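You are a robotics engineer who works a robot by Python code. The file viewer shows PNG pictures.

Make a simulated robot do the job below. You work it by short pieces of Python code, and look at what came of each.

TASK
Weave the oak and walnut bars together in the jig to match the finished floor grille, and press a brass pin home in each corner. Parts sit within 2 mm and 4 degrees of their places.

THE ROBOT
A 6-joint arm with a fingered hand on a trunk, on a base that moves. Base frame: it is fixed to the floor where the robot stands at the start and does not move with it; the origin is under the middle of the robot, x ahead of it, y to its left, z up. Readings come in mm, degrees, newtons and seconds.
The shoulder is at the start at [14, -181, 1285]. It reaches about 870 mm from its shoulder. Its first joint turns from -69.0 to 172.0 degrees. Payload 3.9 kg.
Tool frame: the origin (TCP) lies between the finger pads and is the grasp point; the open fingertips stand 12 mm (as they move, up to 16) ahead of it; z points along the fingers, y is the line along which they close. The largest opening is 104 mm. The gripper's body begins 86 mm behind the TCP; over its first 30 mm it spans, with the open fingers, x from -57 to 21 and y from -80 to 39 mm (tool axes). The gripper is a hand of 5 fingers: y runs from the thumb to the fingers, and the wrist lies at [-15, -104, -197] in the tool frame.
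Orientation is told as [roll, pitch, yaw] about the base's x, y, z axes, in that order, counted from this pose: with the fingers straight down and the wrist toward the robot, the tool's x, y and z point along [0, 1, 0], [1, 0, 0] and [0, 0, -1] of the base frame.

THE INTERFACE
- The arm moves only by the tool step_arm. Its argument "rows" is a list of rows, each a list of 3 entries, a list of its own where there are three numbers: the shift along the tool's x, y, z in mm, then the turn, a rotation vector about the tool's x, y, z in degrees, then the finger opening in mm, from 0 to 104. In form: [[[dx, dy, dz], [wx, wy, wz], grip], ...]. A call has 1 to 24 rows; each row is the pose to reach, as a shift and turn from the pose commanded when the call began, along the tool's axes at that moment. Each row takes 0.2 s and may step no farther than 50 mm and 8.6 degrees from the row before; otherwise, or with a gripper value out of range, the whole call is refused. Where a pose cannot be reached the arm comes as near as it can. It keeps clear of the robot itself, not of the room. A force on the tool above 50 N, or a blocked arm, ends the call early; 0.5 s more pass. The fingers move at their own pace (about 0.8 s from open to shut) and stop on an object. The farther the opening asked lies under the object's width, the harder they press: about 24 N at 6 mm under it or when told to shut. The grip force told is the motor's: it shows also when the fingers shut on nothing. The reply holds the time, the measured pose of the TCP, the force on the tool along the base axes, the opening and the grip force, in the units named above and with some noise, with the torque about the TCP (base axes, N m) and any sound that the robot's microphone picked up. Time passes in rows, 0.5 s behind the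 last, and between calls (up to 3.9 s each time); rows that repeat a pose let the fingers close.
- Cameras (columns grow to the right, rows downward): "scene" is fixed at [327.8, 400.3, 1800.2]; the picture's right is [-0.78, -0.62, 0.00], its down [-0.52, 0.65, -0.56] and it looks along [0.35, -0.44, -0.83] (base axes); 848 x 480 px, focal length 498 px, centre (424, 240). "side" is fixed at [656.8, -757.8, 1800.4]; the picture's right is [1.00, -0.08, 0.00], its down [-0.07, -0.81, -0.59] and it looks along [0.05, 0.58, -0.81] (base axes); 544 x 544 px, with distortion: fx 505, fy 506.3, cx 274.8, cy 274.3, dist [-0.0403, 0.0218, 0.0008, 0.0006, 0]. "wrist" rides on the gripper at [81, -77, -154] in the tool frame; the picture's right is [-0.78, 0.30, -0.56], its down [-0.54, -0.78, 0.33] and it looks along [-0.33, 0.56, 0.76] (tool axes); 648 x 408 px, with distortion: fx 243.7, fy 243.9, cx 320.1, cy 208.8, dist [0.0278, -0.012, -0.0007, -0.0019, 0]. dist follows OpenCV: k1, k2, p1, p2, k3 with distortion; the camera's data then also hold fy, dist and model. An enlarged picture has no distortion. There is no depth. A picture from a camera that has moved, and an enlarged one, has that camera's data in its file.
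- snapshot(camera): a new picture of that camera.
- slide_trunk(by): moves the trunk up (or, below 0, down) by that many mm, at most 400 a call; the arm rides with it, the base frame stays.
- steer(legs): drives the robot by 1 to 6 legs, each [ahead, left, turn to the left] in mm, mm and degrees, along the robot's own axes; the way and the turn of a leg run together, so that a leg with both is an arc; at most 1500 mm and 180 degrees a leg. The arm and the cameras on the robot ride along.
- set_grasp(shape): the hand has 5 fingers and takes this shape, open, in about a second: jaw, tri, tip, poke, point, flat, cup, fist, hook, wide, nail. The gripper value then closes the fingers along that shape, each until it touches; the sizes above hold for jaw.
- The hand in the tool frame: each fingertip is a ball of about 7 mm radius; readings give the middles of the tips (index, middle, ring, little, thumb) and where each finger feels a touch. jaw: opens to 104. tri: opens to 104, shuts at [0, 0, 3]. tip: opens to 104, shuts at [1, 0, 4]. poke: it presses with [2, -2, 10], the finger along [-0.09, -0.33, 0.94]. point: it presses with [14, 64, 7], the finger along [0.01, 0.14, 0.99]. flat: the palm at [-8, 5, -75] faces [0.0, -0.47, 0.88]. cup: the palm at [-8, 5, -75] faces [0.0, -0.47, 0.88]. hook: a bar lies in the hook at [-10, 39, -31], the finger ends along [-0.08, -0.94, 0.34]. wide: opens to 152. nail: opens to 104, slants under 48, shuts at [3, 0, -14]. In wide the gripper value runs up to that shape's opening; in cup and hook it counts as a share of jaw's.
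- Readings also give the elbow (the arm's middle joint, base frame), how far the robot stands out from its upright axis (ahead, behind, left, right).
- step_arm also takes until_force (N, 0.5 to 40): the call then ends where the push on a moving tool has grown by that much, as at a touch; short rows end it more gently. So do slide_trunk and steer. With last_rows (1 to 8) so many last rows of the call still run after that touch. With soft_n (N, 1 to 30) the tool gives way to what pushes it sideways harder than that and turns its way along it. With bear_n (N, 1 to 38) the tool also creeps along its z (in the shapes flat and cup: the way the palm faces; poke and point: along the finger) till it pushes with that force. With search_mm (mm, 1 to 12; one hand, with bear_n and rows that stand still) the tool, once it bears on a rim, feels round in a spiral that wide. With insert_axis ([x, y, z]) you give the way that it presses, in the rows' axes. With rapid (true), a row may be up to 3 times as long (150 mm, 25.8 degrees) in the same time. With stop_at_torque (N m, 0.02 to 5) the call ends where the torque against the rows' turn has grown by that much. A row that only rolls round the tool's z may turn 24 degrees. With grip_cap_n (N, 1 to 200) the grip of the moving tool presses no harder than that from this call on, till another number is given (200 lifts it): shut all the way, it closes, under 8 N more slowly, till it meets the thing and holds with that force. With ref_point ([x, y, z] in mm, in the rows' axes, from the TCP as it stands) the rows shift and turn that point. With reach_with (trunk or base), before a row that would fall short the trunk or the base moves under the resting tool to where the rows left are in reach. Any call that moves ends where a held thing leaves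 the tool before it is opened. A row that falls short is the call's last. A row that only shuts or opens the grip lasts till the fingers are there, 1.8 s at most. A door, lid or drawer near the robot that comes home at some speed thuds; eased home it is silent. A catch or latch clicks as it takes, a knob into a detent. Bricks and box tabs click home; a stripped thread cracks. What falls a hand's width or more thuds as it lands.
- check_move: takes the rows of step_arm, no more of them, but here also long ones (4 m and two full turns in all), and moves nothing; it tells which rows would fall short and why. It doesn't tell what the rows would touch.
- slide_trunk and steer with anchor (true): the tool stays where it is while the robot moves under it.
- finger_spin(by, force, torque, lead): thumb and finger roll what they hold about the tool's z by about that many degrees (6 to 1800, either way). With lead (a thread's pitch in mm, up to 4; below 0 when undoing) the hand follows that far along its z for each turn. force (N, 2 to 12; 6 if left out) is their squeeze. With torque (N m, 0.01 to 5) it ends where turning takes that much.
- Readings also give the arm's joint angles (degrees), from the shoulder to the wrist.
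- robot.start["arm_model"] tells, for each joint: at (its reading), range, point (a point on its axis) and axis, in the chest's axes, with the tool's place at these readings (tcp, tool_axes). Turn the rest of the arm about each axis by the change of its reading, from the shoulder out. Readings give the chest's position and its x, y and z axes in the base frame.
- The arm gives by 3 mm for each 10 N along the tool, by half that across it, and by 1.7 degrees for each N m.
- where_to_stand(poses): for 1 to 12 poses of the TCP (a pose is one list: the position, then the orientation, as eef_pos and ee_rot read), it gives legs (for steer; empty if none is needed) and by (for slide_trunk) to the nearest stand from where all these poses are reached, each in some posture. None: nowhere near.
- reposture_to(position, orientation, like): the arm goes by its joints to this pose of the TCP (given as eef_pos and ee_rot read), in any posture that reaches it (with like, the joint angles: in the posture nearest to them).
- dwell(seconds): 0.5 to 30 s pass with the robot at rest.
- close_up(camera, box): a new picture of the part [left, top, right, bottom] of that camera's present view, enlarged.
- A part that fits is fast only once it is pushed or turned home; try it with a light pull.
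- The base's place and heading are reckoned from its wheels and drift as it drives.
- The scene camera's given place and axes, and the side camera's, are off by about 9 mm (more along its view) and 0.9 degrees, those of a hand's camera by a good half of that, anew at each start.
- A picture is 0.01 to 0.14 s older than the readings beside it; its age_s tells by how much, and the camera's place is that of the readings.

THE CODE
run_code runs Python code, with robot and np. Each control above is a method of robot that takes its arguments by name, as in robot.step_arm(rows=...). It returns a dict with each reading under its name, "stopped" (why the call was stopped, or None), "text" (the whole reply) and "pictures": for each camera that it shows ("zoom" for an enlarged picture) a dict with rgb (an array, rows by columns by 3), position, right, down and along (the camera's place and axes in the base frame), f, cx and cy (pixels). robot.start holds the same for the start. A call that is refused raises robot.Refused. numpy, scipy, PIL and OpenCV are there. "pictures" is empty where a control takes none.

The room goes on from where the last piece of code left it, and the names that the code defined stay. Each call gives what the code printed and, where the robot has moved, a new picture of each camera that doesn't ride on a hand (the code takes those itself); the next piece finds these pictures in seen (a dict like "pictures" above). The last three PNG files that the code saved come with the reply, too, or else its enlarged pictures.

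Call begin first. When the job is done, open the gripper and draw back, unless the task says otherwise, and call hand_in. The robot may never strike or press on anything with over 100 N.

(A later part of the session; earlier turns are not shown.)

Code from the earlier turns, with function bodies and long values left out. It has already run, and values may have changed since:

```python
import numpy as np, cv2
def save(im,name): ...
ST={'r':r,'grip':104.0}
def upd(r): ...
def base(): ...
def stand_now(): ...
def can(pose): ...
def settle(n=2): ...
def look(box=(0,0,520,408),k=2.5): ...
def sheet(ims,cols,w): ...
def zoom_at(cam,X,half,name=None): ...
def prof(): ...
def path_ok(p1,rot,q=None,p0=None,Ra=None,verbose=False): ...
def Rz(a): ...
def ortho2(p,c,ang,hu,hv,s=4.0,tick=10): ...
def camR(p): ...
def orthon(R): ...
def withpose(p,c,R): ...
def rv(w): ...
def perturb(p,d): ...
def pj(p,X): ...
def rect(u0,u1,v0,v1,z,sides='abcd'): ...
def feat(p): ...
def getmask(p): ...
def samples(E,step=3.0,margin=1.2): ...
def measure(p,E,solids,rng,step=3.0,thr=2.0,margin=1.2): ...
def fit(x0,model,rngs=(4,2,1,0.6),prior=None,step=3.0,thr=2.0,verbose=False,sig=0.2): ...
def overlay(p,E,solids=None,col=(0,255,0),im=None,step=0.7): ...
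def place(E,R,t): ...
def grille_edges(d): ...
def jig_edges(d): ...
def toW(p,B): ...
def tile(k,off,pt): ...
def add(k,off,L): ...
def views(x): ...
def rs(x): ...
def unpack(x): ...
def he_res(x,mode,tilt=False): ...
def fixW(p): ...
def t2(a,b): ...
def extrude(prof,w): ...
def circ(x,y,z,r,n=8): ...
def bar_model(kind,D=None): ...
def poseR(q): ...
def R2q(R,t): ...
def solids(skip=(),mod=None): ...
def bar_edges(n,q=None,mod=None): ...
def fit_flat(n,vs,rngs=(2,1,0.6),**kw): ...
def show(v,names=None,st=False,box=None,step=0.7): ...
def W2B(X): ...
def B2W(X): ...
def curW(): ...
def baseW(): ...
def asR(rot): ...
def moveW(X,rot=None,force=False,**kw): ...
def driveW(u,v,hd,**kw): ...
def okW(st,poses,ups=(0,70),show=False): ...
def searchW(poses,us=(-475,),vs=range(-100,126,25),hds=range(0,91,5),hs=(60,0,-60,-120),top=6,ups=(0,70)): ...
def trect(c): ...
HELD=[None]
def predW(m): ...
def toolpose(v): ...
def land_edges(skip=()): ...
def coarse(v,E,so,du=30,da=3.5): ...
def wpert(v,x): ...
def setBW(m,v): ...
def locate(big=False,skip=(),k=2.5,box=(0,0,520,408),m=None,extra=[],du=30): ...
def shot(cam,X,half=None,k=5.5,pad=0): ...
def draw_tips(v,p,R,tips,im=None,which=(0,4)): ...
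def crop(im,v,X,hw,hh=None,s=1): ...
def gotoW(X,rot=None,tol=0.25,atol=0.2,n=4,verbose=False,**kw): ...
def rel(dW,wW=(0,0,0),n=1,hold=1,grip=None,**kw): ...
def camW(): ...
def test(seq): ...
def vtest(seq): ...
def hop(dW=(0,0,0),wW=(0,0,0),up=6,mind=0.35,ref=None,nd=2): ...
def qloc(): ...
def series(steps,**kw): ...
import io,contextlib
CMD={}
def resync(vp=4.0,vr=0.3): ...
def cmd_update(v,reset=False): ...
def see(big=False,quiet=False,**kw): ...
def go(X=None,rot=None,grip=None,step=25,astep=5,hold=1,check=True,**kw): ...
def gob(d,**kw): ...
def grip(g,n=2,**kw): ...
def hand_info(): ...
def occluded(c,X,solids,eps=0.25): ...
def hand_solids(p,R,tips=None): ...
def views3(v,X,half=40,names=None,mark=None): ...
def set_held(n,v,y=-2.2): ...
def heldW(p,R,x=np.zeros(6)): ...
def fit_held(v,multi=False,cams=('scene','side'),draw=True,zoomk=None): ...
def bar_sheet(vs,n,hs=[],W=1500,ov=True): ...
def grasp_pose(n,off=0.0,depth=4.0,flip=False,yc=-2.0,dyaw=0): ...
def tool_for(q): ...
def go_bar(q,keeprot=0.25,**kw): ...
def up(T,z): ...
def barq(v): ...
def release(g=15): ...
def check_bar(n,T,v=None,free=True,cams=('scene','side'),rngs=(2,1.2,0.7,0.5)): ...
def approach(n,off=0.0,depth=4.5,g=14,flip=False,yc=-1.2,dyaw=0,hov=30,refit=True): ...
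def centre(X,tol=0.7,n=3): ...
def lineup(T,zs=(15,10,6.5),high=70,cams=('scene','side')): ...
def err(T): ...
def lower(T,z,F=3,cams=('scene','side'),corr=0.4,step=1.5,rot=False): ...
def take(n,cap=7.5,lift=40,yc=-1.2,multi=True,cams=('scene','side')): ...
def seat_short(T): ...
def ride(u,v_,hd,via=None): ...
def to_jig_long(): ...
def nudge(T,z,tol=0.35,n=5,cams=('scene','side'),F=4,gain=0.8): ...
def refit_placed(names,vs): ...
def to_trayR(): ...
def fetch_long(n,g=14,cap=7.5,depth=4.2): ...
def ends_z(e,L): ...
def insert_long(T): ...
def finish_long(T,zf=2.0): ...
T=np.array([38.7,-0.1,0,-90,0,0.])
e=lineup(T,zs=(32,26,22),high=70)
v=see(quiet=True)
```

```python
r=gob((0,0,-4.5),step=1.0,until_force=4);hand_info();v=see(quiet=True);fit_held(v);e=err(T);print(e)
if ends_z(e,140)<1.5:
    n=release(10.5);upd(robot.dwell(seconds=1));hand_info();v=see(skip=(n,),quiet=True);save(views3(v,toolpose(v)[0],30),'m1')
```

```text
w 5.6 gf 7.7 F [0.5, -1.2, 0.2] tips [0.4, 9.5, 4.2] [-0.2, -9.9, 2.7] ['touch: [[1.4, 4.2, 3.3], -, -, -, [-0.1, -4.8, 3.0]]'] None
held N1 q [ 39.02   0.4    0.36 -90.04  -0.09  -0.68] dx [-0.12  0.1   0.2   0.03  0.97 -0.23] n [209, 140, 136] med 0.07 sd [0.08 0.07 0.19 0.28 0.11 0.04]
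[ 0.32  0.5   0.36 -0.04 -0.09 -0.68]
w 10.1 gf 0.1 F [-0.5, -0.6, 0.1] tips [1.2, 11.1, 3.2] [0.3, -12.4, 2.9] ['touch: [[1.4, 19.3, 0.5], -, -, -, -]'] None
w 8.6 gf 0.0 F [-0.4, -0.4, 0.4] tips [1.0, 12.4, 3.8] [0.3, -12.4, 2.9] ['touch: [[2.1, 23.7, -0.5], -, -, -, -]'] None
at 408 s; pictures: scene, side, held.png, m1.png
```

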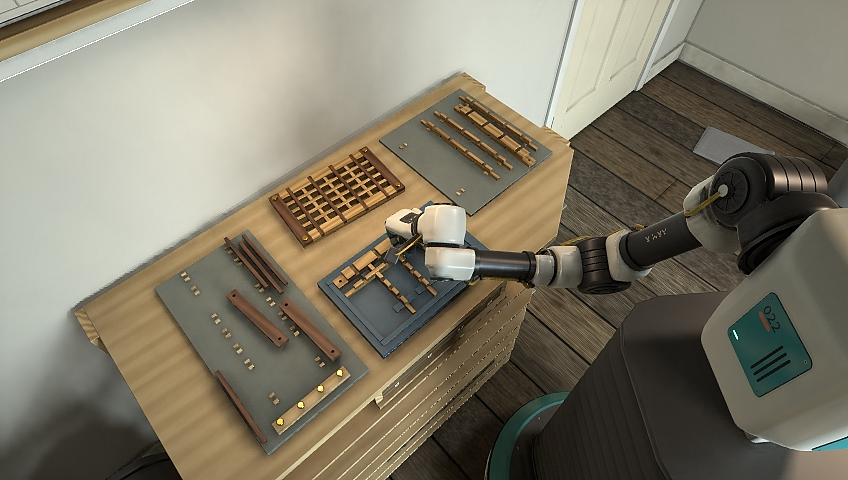

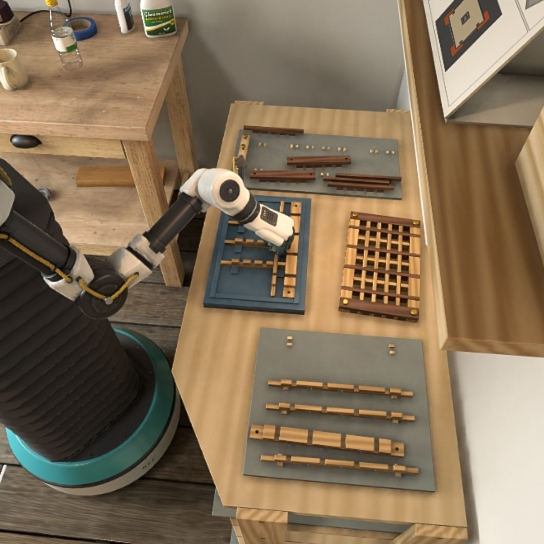

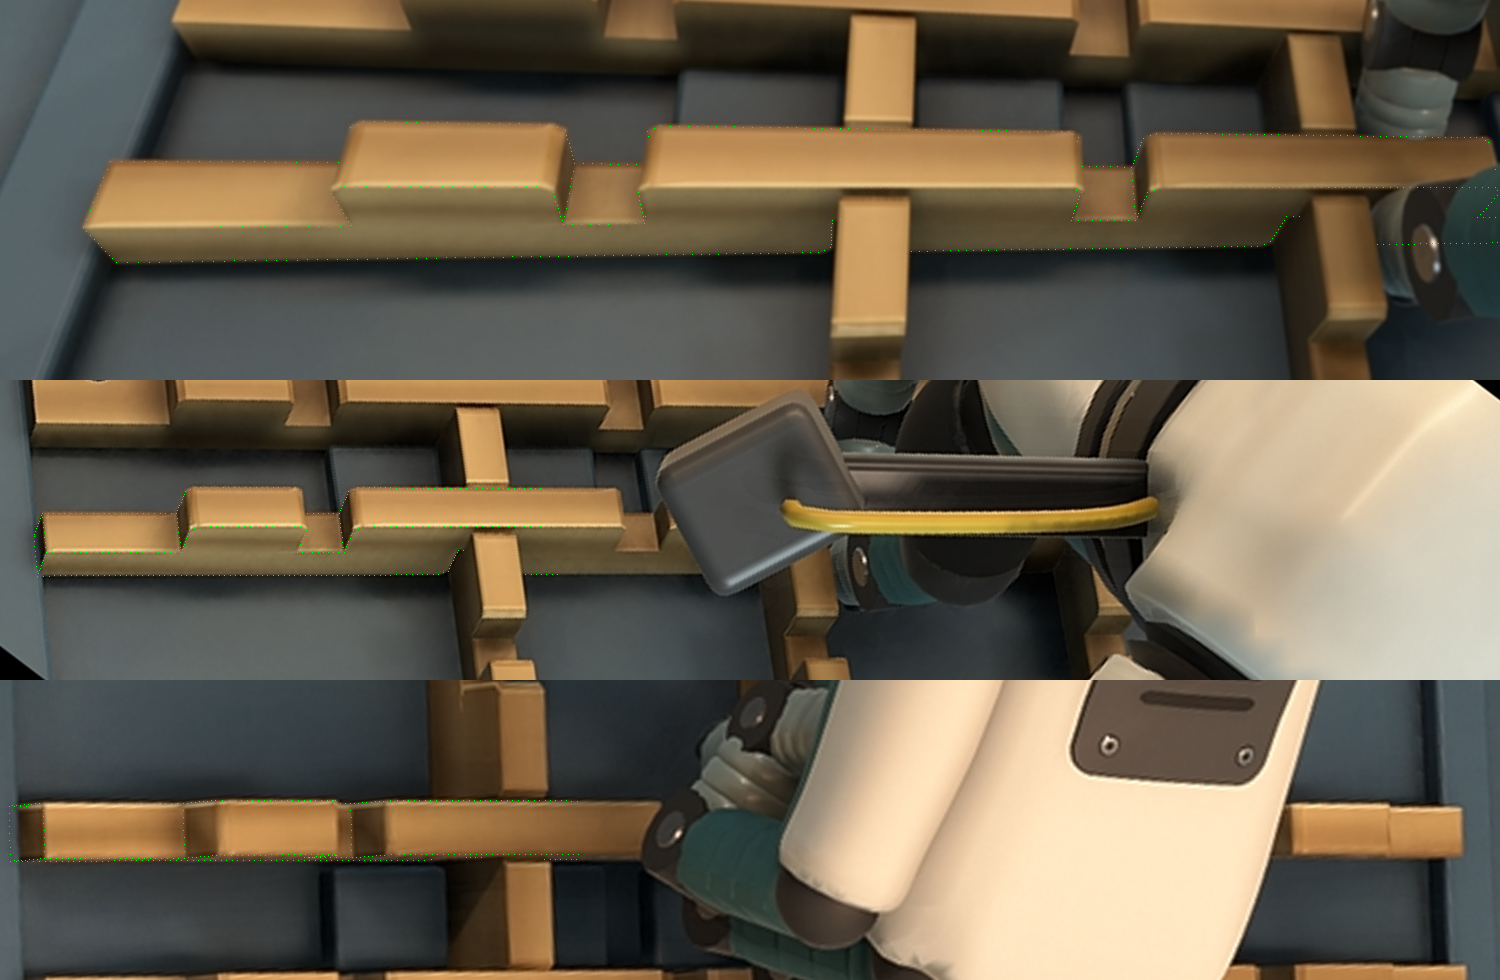

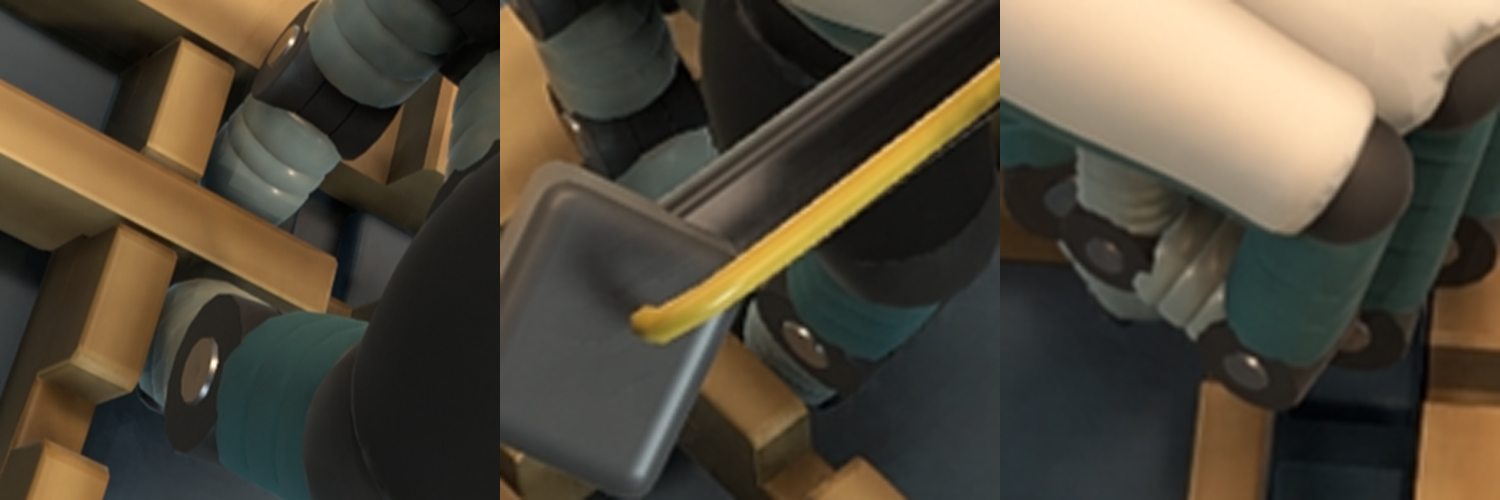

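```python
gob((-0.7,0,4),step=1.5);hand_info();gob((0,0,12),step=3);hand_info();gob((0,0,30));vs=check_bar('N1',T);refit_placed(['O1','O2','O3','L1'],vs)
```

```text
w 9.6 gf 0.0 F [-0.3, -0.1, -0.4] tips [1.5, 11.3, 3.8] [0.1, -12.8, 3.5] [] None
w 9.6 gf 0.1 F [0.3, 0.4, -0.5] tips [1.5, 11.3, 3.8] [0.1, -12.8, 3.5] [] None
bar N1 [ 39.     0.39   0.16 -90.03  -0.05   0.07] n [232, 193, 168] med 0.10
O1 [ 0.    0.2   0.24 -0.22  0.    0.  ]
O2 [ -0.07 -59.83   0.27  -0.2    0.     0.  ]
O3 [ 0.14 60.14  0.19 -0.13  0.    0.  ]
L1 [ 73.6   -0.19   0.22 -90.01   0.     0.  ]
at 412 s; pictures: scene, side, held.png
```

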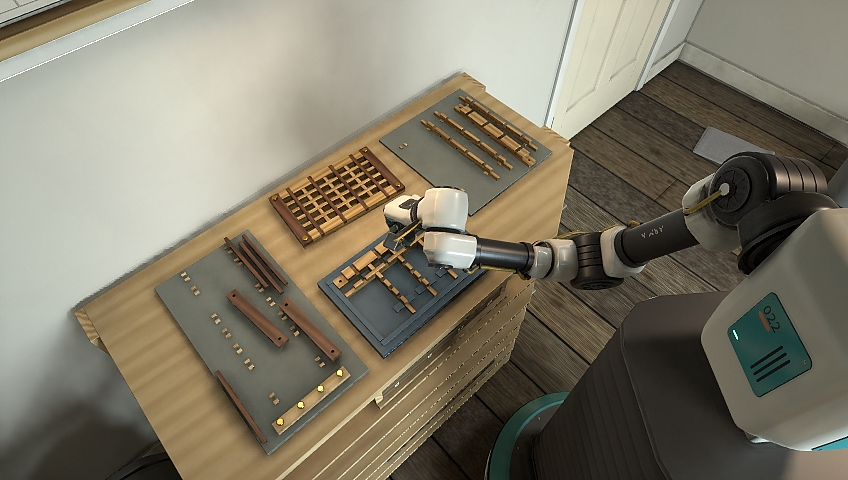

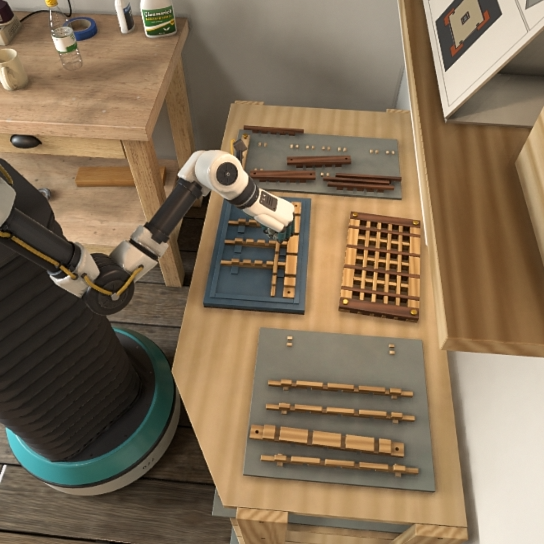

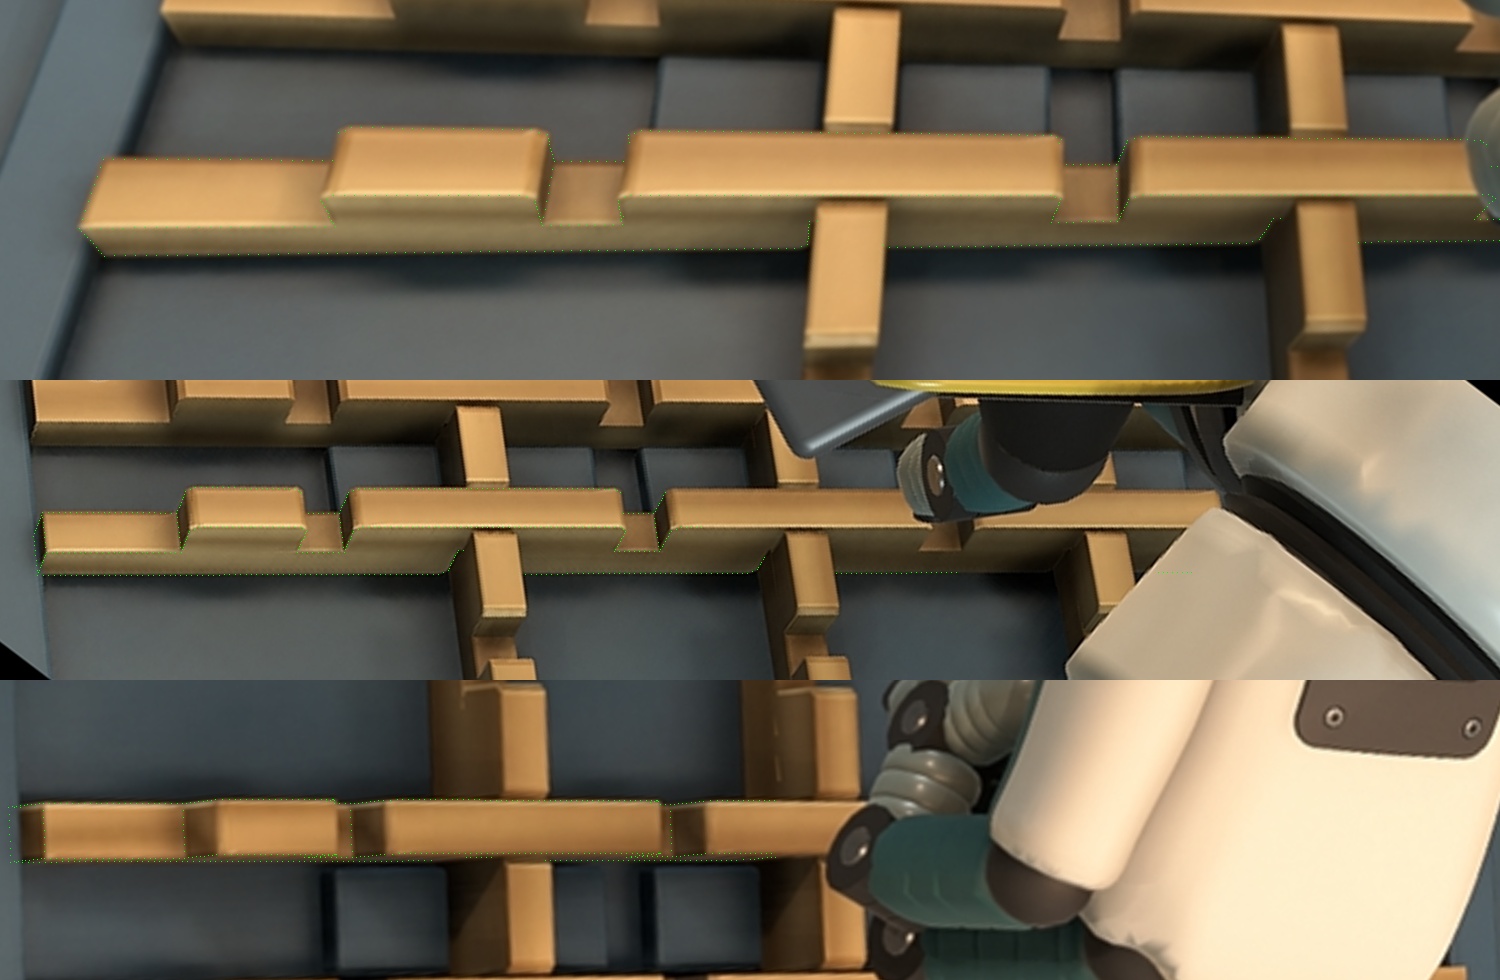

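```python
def descend(T,stages,L,F=4,gain=0.7,maxlat=1.3,maxn=10,done=1.2):
    e=err(T);k=0
    for it in range(maxn):
        z_=stages[k];r=gob((-gain*e[0],-gain*e[1],z_-e[2]),step=1.5,until_force=F)
        v=see(quiet=True)
        with contextlib.redirect_stdout(io.StringIO()): fit_held(v)
        e=err(T);print('aim',z_,'err',e,'F',r['force'],r['stopped'])
        if np.abs(e[:2]).max()>maxlat+0.7 or abs(e[4])>3.5 or abs(e[3])>1.5 or abs(e[5])>5: return False
        if k==len(stages)-1 and ends_z(e,L)<done: return True
        if r['stopped']: return False
        if abs(e[2]-z_)<1.4 and k<len(stages)-1: k+=1
    return False
def let_go(T,g=10.5,shift=(-0.7,0),others=()):
    n=release(g);upd(robot.dwell(seconds=0.5));gob((shift[0],shift[1],4),step=1.5);hand_info();gob((0,0,12),step=3);gob((0,0,30));vs=check_bar(n,T);refit_placed(others,vs)
def lined(e): return np.abs(e[:2]).max()<1.0 and abs(e[3])<0.5 and abs(e[4])<0.7
def lineup2(T,zs,high=70):
    with contextlib.redirect_stdout(io.StringIO()):
        e=lineup(T,zs=zs,high=high)
        for i in range(3):
            if lined(e): break
            e=lineup(T,zs=(zs[-1]+3,zs[-1]),high=0)
    print('lined up',e);return e
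to_trayR();fetch_long('N2',depth=4.0);v=to_jig_long()
T=np.array([13.0,0.1,0,-90,0,0.]);e=lineup2(T,(32,26,22))
if lined(e) and descend(T,[13,10.5,6.3,3,-0.3],140): let_go(T,others=['O1','O2','O3','L1','N1'])
```

```text
base [140.3, -229.1, 29.7] None
w 9.6 gf 0.0 F [0.3, 0.3, 0.0] tips [1.5, 11.3, 3.8] [0.1, -12.8, 3.5] [] None
coarse [815.2   0.2  -1.   -1. ] second [522.8  -0.5  22.    0. ]
tool [ 118.09 -274.86  120.22] [ 0.09 -0.18 29.45] shift [ 0.85 -0.03 -1.05] n 3025 med 0.14 tilt [ 0.03 -0.07]
baseW [-501.51 -295.61   41.85]
refit [-0.03  0.03  0.03 -0.04  0.    0.  ] 321 0.07
hover err [-0.03  0.4  14.31]
w 12.9 gf 0.1 F [0.5, 0.2, 0.6] tips [0.3, 14.1, 3.5] [0.3, -15.1, 2.4] [] None
grasp err [ 0.48 -0.05 -0.27] [-0.07 -0.02 90.02]
w 5.8 gf 7.3 F [-0.3, -1.1, -0.5] tips [1.9, 8.1, 3.8] [-0.4, -10.0, 1.8] ['touch: [[1.3, 3.6, 3.3], -, -, -, [-1.0, -4.2, 3.2]]'] None
w 5.8 gf 7.3 F [0.4, -0.6, 0.1] tips [1.9, 8.1, 3.8] [-0.4, -10.0, 1.8] ['touch: [[1.9, 3.8, 4.8], -, -, -, [0.2, -4.8, 2.8]]'] None
w 5.8 gf 7.3 F [0.2, -0.5, -0.1] tips [1.9, 8.1, 3.8] [-0.4, -10.0, 1.8] ['touch: [[1.2, 4.9, 4.0], -, -, -, [0.5, -4.0, 2.1]]'] None
held N2 q [ 187.5  -334.95   30.32    2.45   -0.64   -1.79] dx [ 0.63  0.59 -1.6   1.77 -0.65 -2.52] n [232, 296] med 0.12 sd [0.08 0.06 0.08 0.32 0.05 0.03]
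in hand [15.39 -1.69 16.39  2.45 -0.55 -1.8 ]
base [104.2, -64.5, 39.3] None
w 5.2 gf 7.6 F [-0.4, 0.0, -0.6] tips [1.9, 8.1, 3.8] [1.6, -10.2, 2.6] ['touch: [[2.2, 3.9, 4.1], -, -, -, [1.3, -3.7, 2.9]]'] None
coarse [630.7  -0.5   0.5  -3. ] second [306.6  -1.   12.   -2. ]
tool [ 28.    -7.08 120.04] [ 0.01  0.01 34.91] shift [-0.39  3.87 -1.19] n 2900 med 0.13 tilt [ 0.06 -0.07]
baseW [-571.42 -143.33   51.91]
lined up [-0.23  0.62 21.6  -0.24 -0.16  0.12]
aim 13 err [ 0.56  0.07 13.05 -0.25 -0.09  0.18] F [-0.4, 0.2, 0.2] None
aim 10.5 err [-0.95  0.08 10.64 -0.25 -0.09 -0.02] F [0.0, 0.1, -1.0] None
aim 6.3 err [ 0.26 -0.    5.54 -0.05 -0.36 -0.05] F [0.6, 0.3, -0.5] None
aim 3 err [ 0.51  0.3   3.63 -0.1  -0.31 -0.08] F [-0.5, -0.1, -0.6] None
aim -0.3 err [ 0.04 -0.05  0.19 -0.11 -0.    0.09] F [-0.9, -1.5, -0.1] None
w 10.4 gf 0.1 F [-0.8, 0.5, 0.4] tips [1.2, 12.3, 3.9] [0.0, -12.0, 3.0] ['touch: [[-0.3, 23.0, -2.0], -, -, -, -]'] None
w 10.9 gf 0.1 F [0.2, 0.0, 0.7] tips [0.8, 13.5, 3.5] [-0.1, -11.9, 2.7] [] None
bar N2 [ 13.3    0.03   0.06 -90.11   0.07   0.09] n [240, 177, 182] med 0.08
O1 [ 0.37  0.07  0.11 -0.04  0.    0.  ]
O2 [  0.28 -60.01   0.09  -0.17   0.     0.  ]
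O3 [ 0.56 60.03  0.21 -0.06  0.    0.  ]
L1 [ 73.58  -0.09   0.16 -90.01   0.     0.  ]
N1 [ 39.59   0.25   0.02 -90.07   0.     0.  ]
at 465 s; pictures: scene, side, held.png
```

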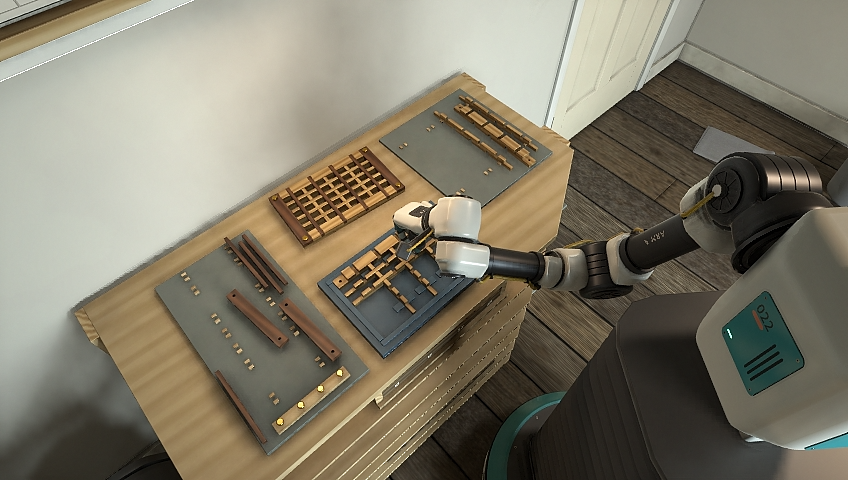

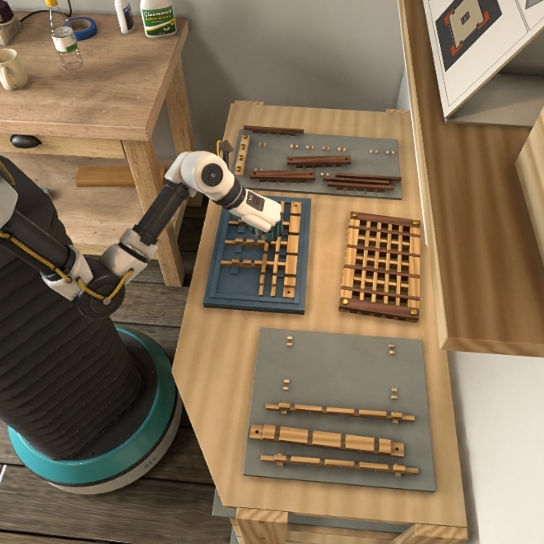

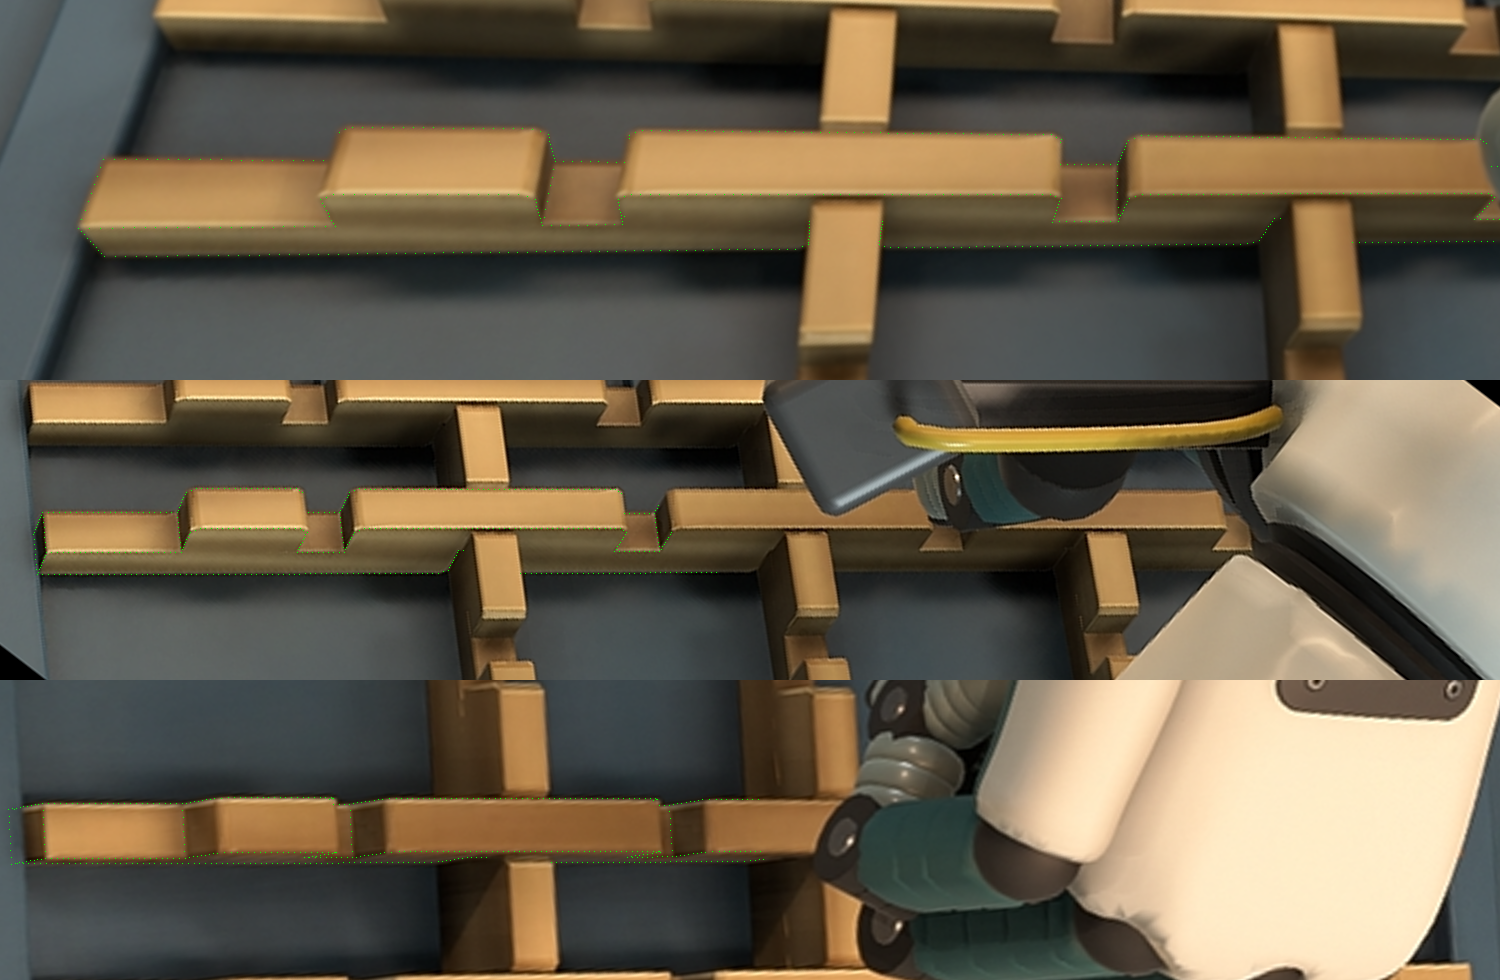

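```python
to_trayR();fetch_long('N3',depth=4.0);v=to_jig_long()
T=np.array([-12.65,0.05,0,-90,0,0.]);e=lineup2(T,(32,26,22))
if lined(e) and descend(T,[13,10.5,6.3,3,-0.3],140,gain=0.45): let_go(T,others=['O1','O2','O3','L1','N1','N2'])
```

```text
base [144.2, -233.0, 29.6] None
w 10.6 gf 0.0 F [0.3, -0.5, -0.2] tips [0.4, 11.5, 4.3] [-0.1, -11.9, 2.7] [] None
coarse [856.2   0.2  -2.    1.5] second [508.3   0.   22.    2. ]
tool [ 118.61 -269.99  119.57] [ 0.07 -0.06 30.07] shift [ 1.81 -2.89  0.03] n 3094 med 0.15 tilt [ 0.06 -0.15]
baseW [-495.36 -298.38   41.97]
refit [-0.02  0.04  0.02 -0.03  0.    0.  ] 324 0.06
hover err [ 0.22  0.89 14.89]
w 13.8 gf 0.0 F [-0.4, 0.3, 0.2] tips [0.5, 14.0, 3.6] [0.1, -14.2, 2.4] [] None
grasp err [ 0.21  0.33 -0.07] [-0.07  0.15 89.99]
w 4.8 gf 7.6 F [-0.4, -0.9, -0.5] tips [1.3, 7.8, 3.8] [0.0, -9.7, 2.0] ['touch: [[0.7, 2.7, 4.6], -, -, -, [0.3, -4.4, 3.3]]'] None
w 4.8 gf 7.6 F [0.8, 0.9, 0.1] tips [1.3, 7.8, 3.8] [0.0, -9.7, 2.0] ['touch: [[1.0, 3.7, 4.3], -, -, -, [-0.4, -5.6, 3.0]]'] None
w 4.3 gf 6.8 F [-0.3, -0.3, -0.4] tips [1.3, 7.8, 3.8] [0.0, -9.8, 3.1] ['touch: [[1.1, 2.6, 4.4], -, -, -, [0.8, -4.6, 2.7]]'] None
held N3 q [ 187.23 -382.78   31.25    0.68   -0.63   -4.86] dx [ 1.26  0.43 -0.51  4.84 -0.63 -0.72] n [240, 300] med 0.11 sd [0.09 0.06 0.08 0.32 0.05 0.03]
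in hand [15.73 -2.21 17.68  0.7  -0.53 -4.7 ]
base [108.9, -61.0, 39.2] None
w 1.7 gf 7.5 F [-0.4, 0.4, -0.6] tips [2.0, 8.1, 4.7] [1.4, -9.7, 2.6] ['touch: [[2.3, 2.9, 4.2], -, -, -, [0.9, -4.7, 2.7]]'] None
coarse [706.2  -0.5   2.   -3.5] second [331.9  -0.5  26.   -4. ]
tool [ 23.7   -9.21 119.93] [ 0.06  0.08 34.86] shift [-2.06  3.78  0.18] n 3094 med 0.13 tilt [ 0.04 -0.12]
baseW [-567.23 -138.57   51.87]
lined up [ 0.52 -0.84 21.85 -0.17 -0.17  0.16]
aim 13 err [ 0.01  0.4  13.67 -0.15 -0.17  0.07] F [0.4, -0.5, -0.7] None
aim 10.5 err [-1.06 -0.32  9.75  1.29  0.09 -0.21] F [1.1, -0.1, -0.4] None
aim 6.3 err [-1.24  0.13  9.06  1.44  0.72 -0.91] F [-1.3, -0.7, 2.4] None
aim 6.3 err [-0.15 -0.09  5.02  0.17 -0.01 -1.93] F [-0.2, -0.1, 0.0] None
aim 3 err [-0.36 -0.44  2.35  0.25 -0.28 -1.89] F [1.2, -0.2, -0.4] None
aim -0.3 err [ 0.01 -0.01  0.36  0.01  0.09 -1.39] F [-0.6, -0.1, -0.3] None
w 11.0 gf 0.0 F [-1.0, 0.7, -0.1] tips [0.9, 11.1, 3.4] [0.7, -11.3, 3.2] ['touch: [[1.2, 22.2, -1.0], -, -, -, -]'] None
w 13.4 gf 0.2 F [-1.9, 0.6, -0.2] tips [-0.2, 13.8, 3.6] [0.7, -11.3, 3.2] ['touch: [[0.8, 22.8, 3.2], -, -, -, -]'] None
bar N3 [-12.09  -0.07   0.16 -90.02  -0.03   0.11] n [255, 165, 171] med 0.08
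O1 [ 0.58 -0.01  0.11 -0.04  0.    0.  ]
O2 [  0.57 -59.97   0.1    0.01   0.     0.  ]
O3 [ 0.6  60.03  0.13 -0.01  0.    0.  ]
L1 [ 73.6   -0.13   0.23 -90.02   0.     0.  ]
N1 [ 39.31   0.15   0.18 -90.04   0.     0.  ]
N2 [ 13.26   0.12   0.13 -90.03   0.     0.  ]
at 523 s; pictures: scene, side, held.png
```

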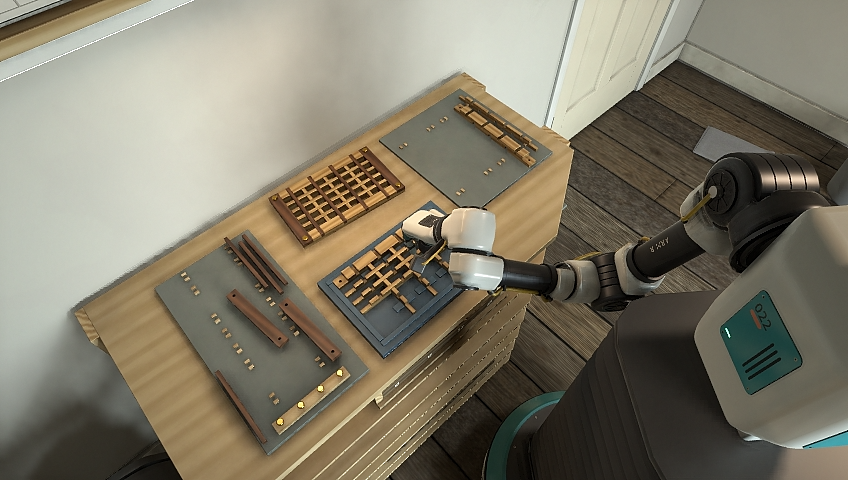

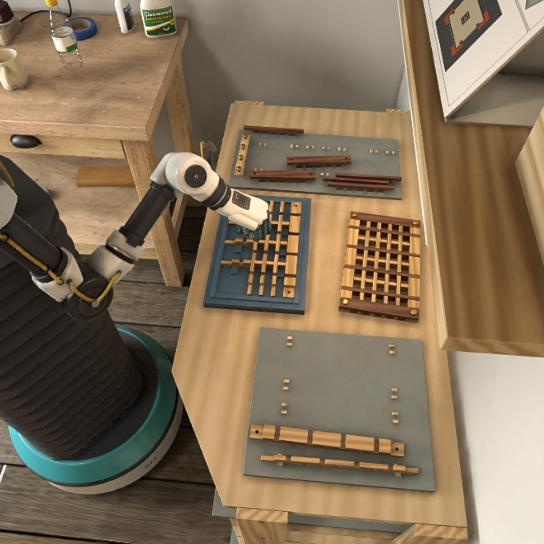

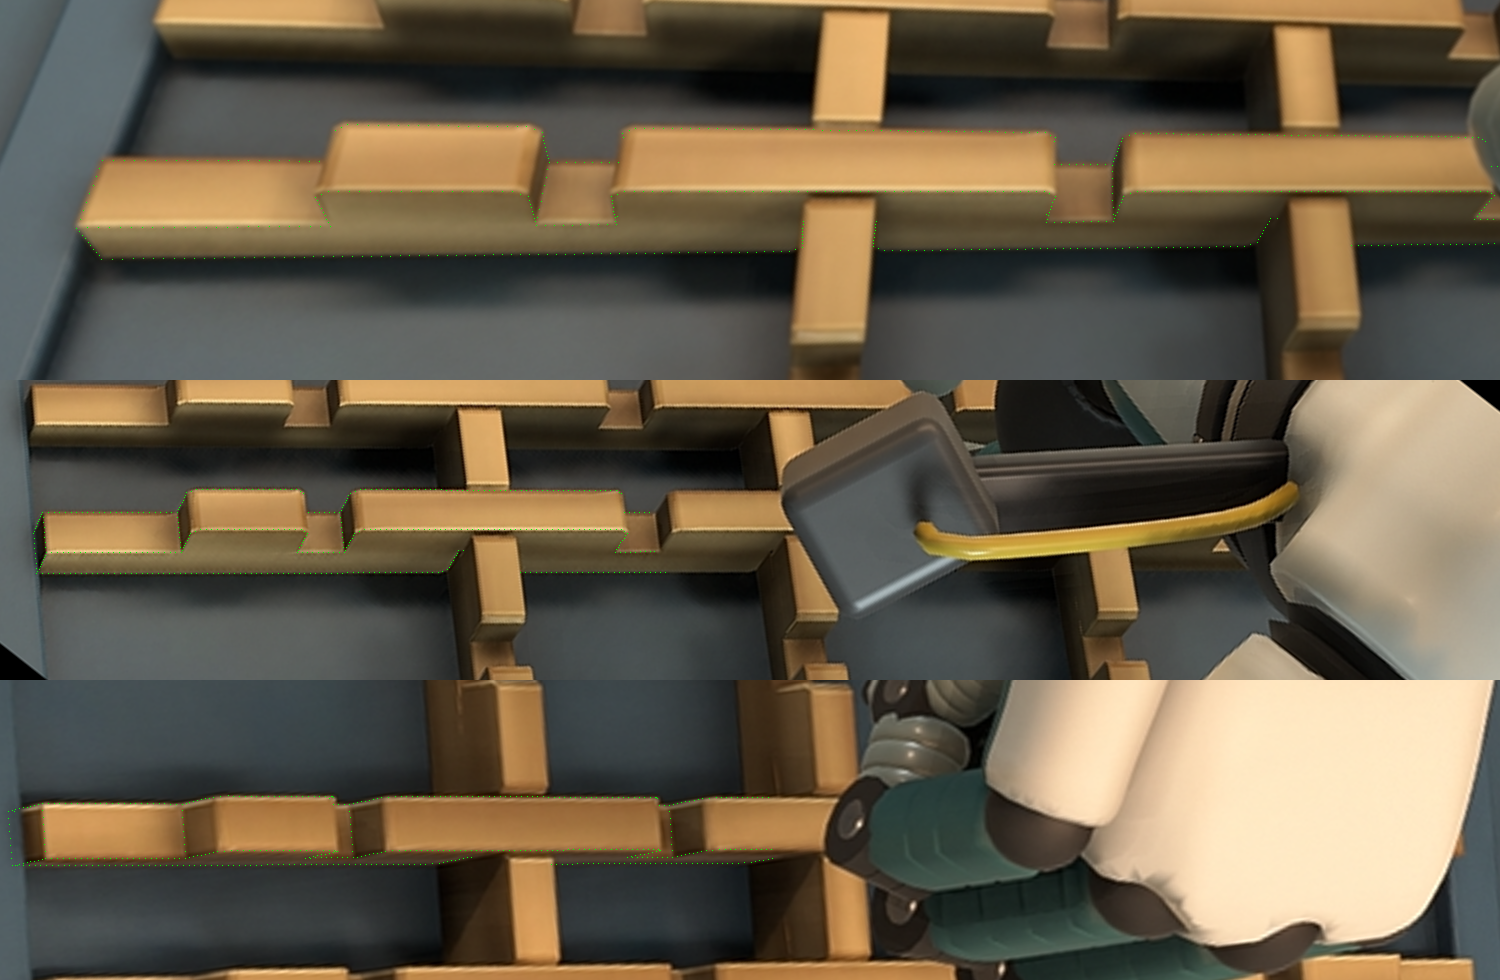

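```python
def let_go(T,g=10.0,shift=(-1.2,0),others=()):
    r=grip(0,n=2,grip_cap_n=4);n=HELD[0];r=grip(g,n=1);HELD[0]=None
    gob((shift[0],shift[1],4),step=1.5);hand_info();gob((0,0,12),step=3);gob((0,0,30));vs=check_bar(n,T);refit_placed(others,vs)
to_trayR();fetch_long('N4',depth=4.0);v=to_jig_long()
T=np.array([-38.45,0.0,0,-90,0,0.]);e=lineup2(T,(32,26,22))
if lined(e) and descend(T,[13,10.5,6.3,3,-0.3],140,gain=0.45): let_go(T,others=['O1','O2','O3','L1','N1','N2','N3'])
```

```text
base [143.2, -230.3, 29.3] None
w 10.2 gf 0.0 F [0.3, 0.7, 0.0] tips [2.3, 12.2, 3.3] [-0.2, -13.1, 2.9] [] None
coarse [834.6   0.2   0.5   2. ] second [552.4   0.   26.    2. ]
tool [ 113.28 -274.44  119.53] [-0.12 -0.11 30.34] shift [-0.68 -3.57  1.25] n 3037 med 0.14 tilt [-0.01 -0.02]
baseW [-496.33 -298.09   41.84]
Traceback (most recent call last):
  File "code81", line 5, in <module>
    to_trayR();fetch_long('N4',depth=4.0);v=to_jig_long()
               ~~~~~~~~~~^^^^^^^^^^^^^^^^
  File "code74", line 5, in fetch_long
    X,R=grasp_pose(n,14,depth);go([150,X[1],110],[0,0,70],grip=g)
                               ~~^^^^^^^^^^^^^^^^^^^^^^^^^^^^^^^^
RuntimeError: path bad 50.0 4 1089 [-20.  91.   0.  84. 123. -44. -51.]
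at 529 s; pictures: scene, side, 2463_zoom.png, 2464_zoom.png, 2465_zoom.png
```

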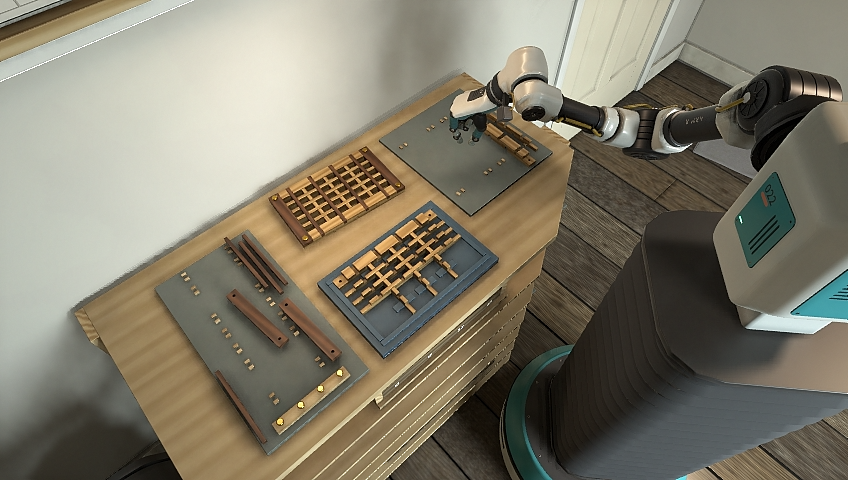

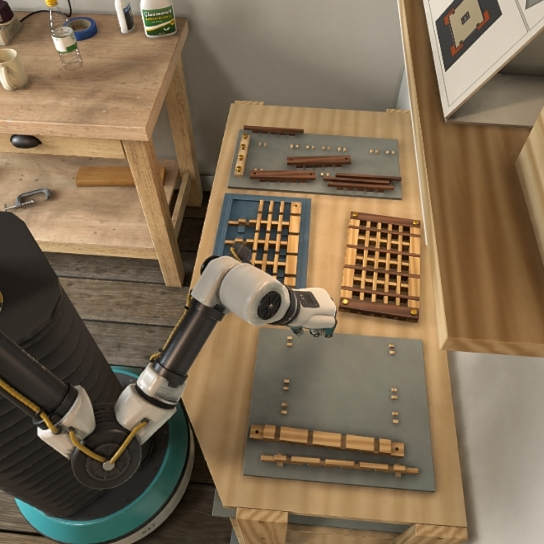

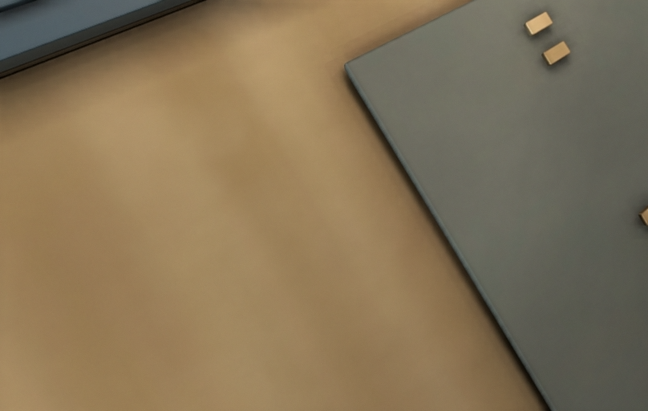

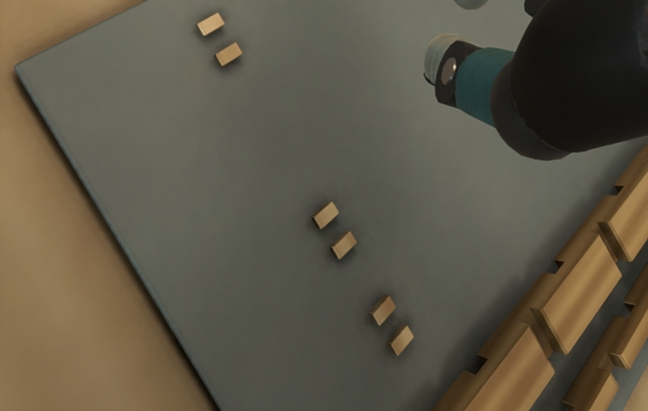

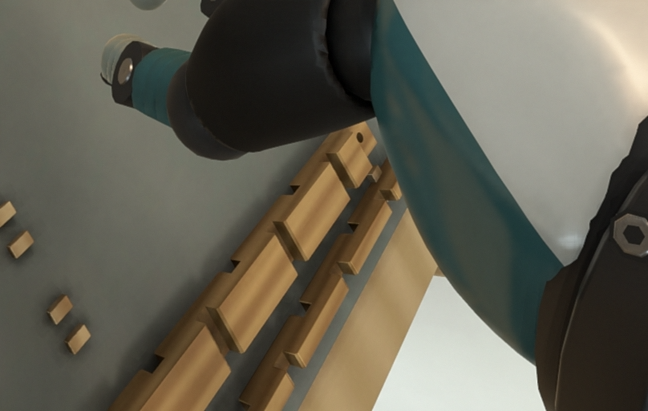

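```python
print(okW((-497,-390,40,25),[[150,-477,110,0,0,70],[202,-477,8,0,0,90],[202,-477,70,0,0,90],[178,-437,8,0,0,88],[110,-360,120,0,0,25]],ups=(0,),show=True))
v=ride(-497,-390,40)
fetch_long('N4',depth=4.0)
```

```text
[ 150. -477.  988.    0.    0.   70.] [  1.  70.   0.  96.  88. -59. -29.] 0.0 36 [-146. -736. 1200.]
[ 202. -477.  886.    0.    0.   90.] [ 38.  43.   0.  45.  69. -85. -80.] 0.1 31 [ -94. -578. 1137.]
[ 202. -477.  948.    0.    0.   90.] [ 35.  48.   0.  59.  74. -89. -69.] 0.0 45 [ -98. -608. 1143.]
[ 178. -437.  886.    0.    0.   88.] [ 28.  42.   0.  64.  70. -81. -66.] 0.1 54 [-121. -597. 1106.]
[ 110. -360.  998.    0.    0.   25.] [ 14.  29.   0. 113.  18. -90.  23.] 0.0 67 [-193. -578. 1036.]
15.651612139063742
base [122.1, -322.3, 27.6] None
w 10.2 gf 0.1 F [0.4, 0.4, 0.0] tips [2.3, 12.2, 3.3] [-0.2, -13.1, 2.9] [] None
coarse [681.7   0.    0.5  -1. ] second [464.8  -0.5  24.    0. ]
tool [ 112.4  -386.88  119.54] [-0.08 -0.11 28.43] shift [ 0.03  0.87 -1.18] n 1713 med 0.14 tilt [0.02 0.  ]
baseW [-496.86 -391.28   40.23]
refit [0.08 0.04 0.07 0.   0.   0.  ] 325 0.13
hover err [-0.03 -0.08 14.2 ]
w 15.1 gf 0.0 F [0.3, 0.1, -0.1] tips [0.3, 13.8, 3.5] [-0.5, -15.3, 3.6] [] None
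grasp err [ 0.08 -0.64 -0.22] [-0.01  0.04 90.11]
w 5.9 gf 7.6 F [0.7, -1.4, -0.2] tips [1.1, 9.4, 4.2] [0.6, -9.7, 1.8] ['touch: [[1.9, 4.5, 4.0], -, -, -, [0.0, -4.2, 3.3]]'] None
w 5.7 gf 7.9 F [0.3, 0.4, 0.1] tips [1.1, 9.4, 4.2] [0.7, -9.5, 2.8] ['touch: [[1.3, 4.1, 4.1], -, -, -, [0.2, -4.0, 2.8]]'] None
w 5.7 gf 7.8 F [0.6, -0.8, -0.4] tips [1.1, 9.4, 4.2] [0.7, -9.5, 2.8] ['touch: [[1.7, 3.8, 3.9], -, -, -, [0.3, -3.8, 3.2]]'] None
held N4 q [ 188.09 -478.94   31.33    1.64   -1.35   -1.77] dx [ 0.28  0.85 -0.59  1.73 -1.34 -1.67] n [234, 314] med 0.10 sd [0.08 0.07 0.08 0.38 0.05 0.04]
in hand [14.43 -1.2  17.63  1.55 -1.31 -1.71]
at 549 s; pictures: scene, side, held.png
```

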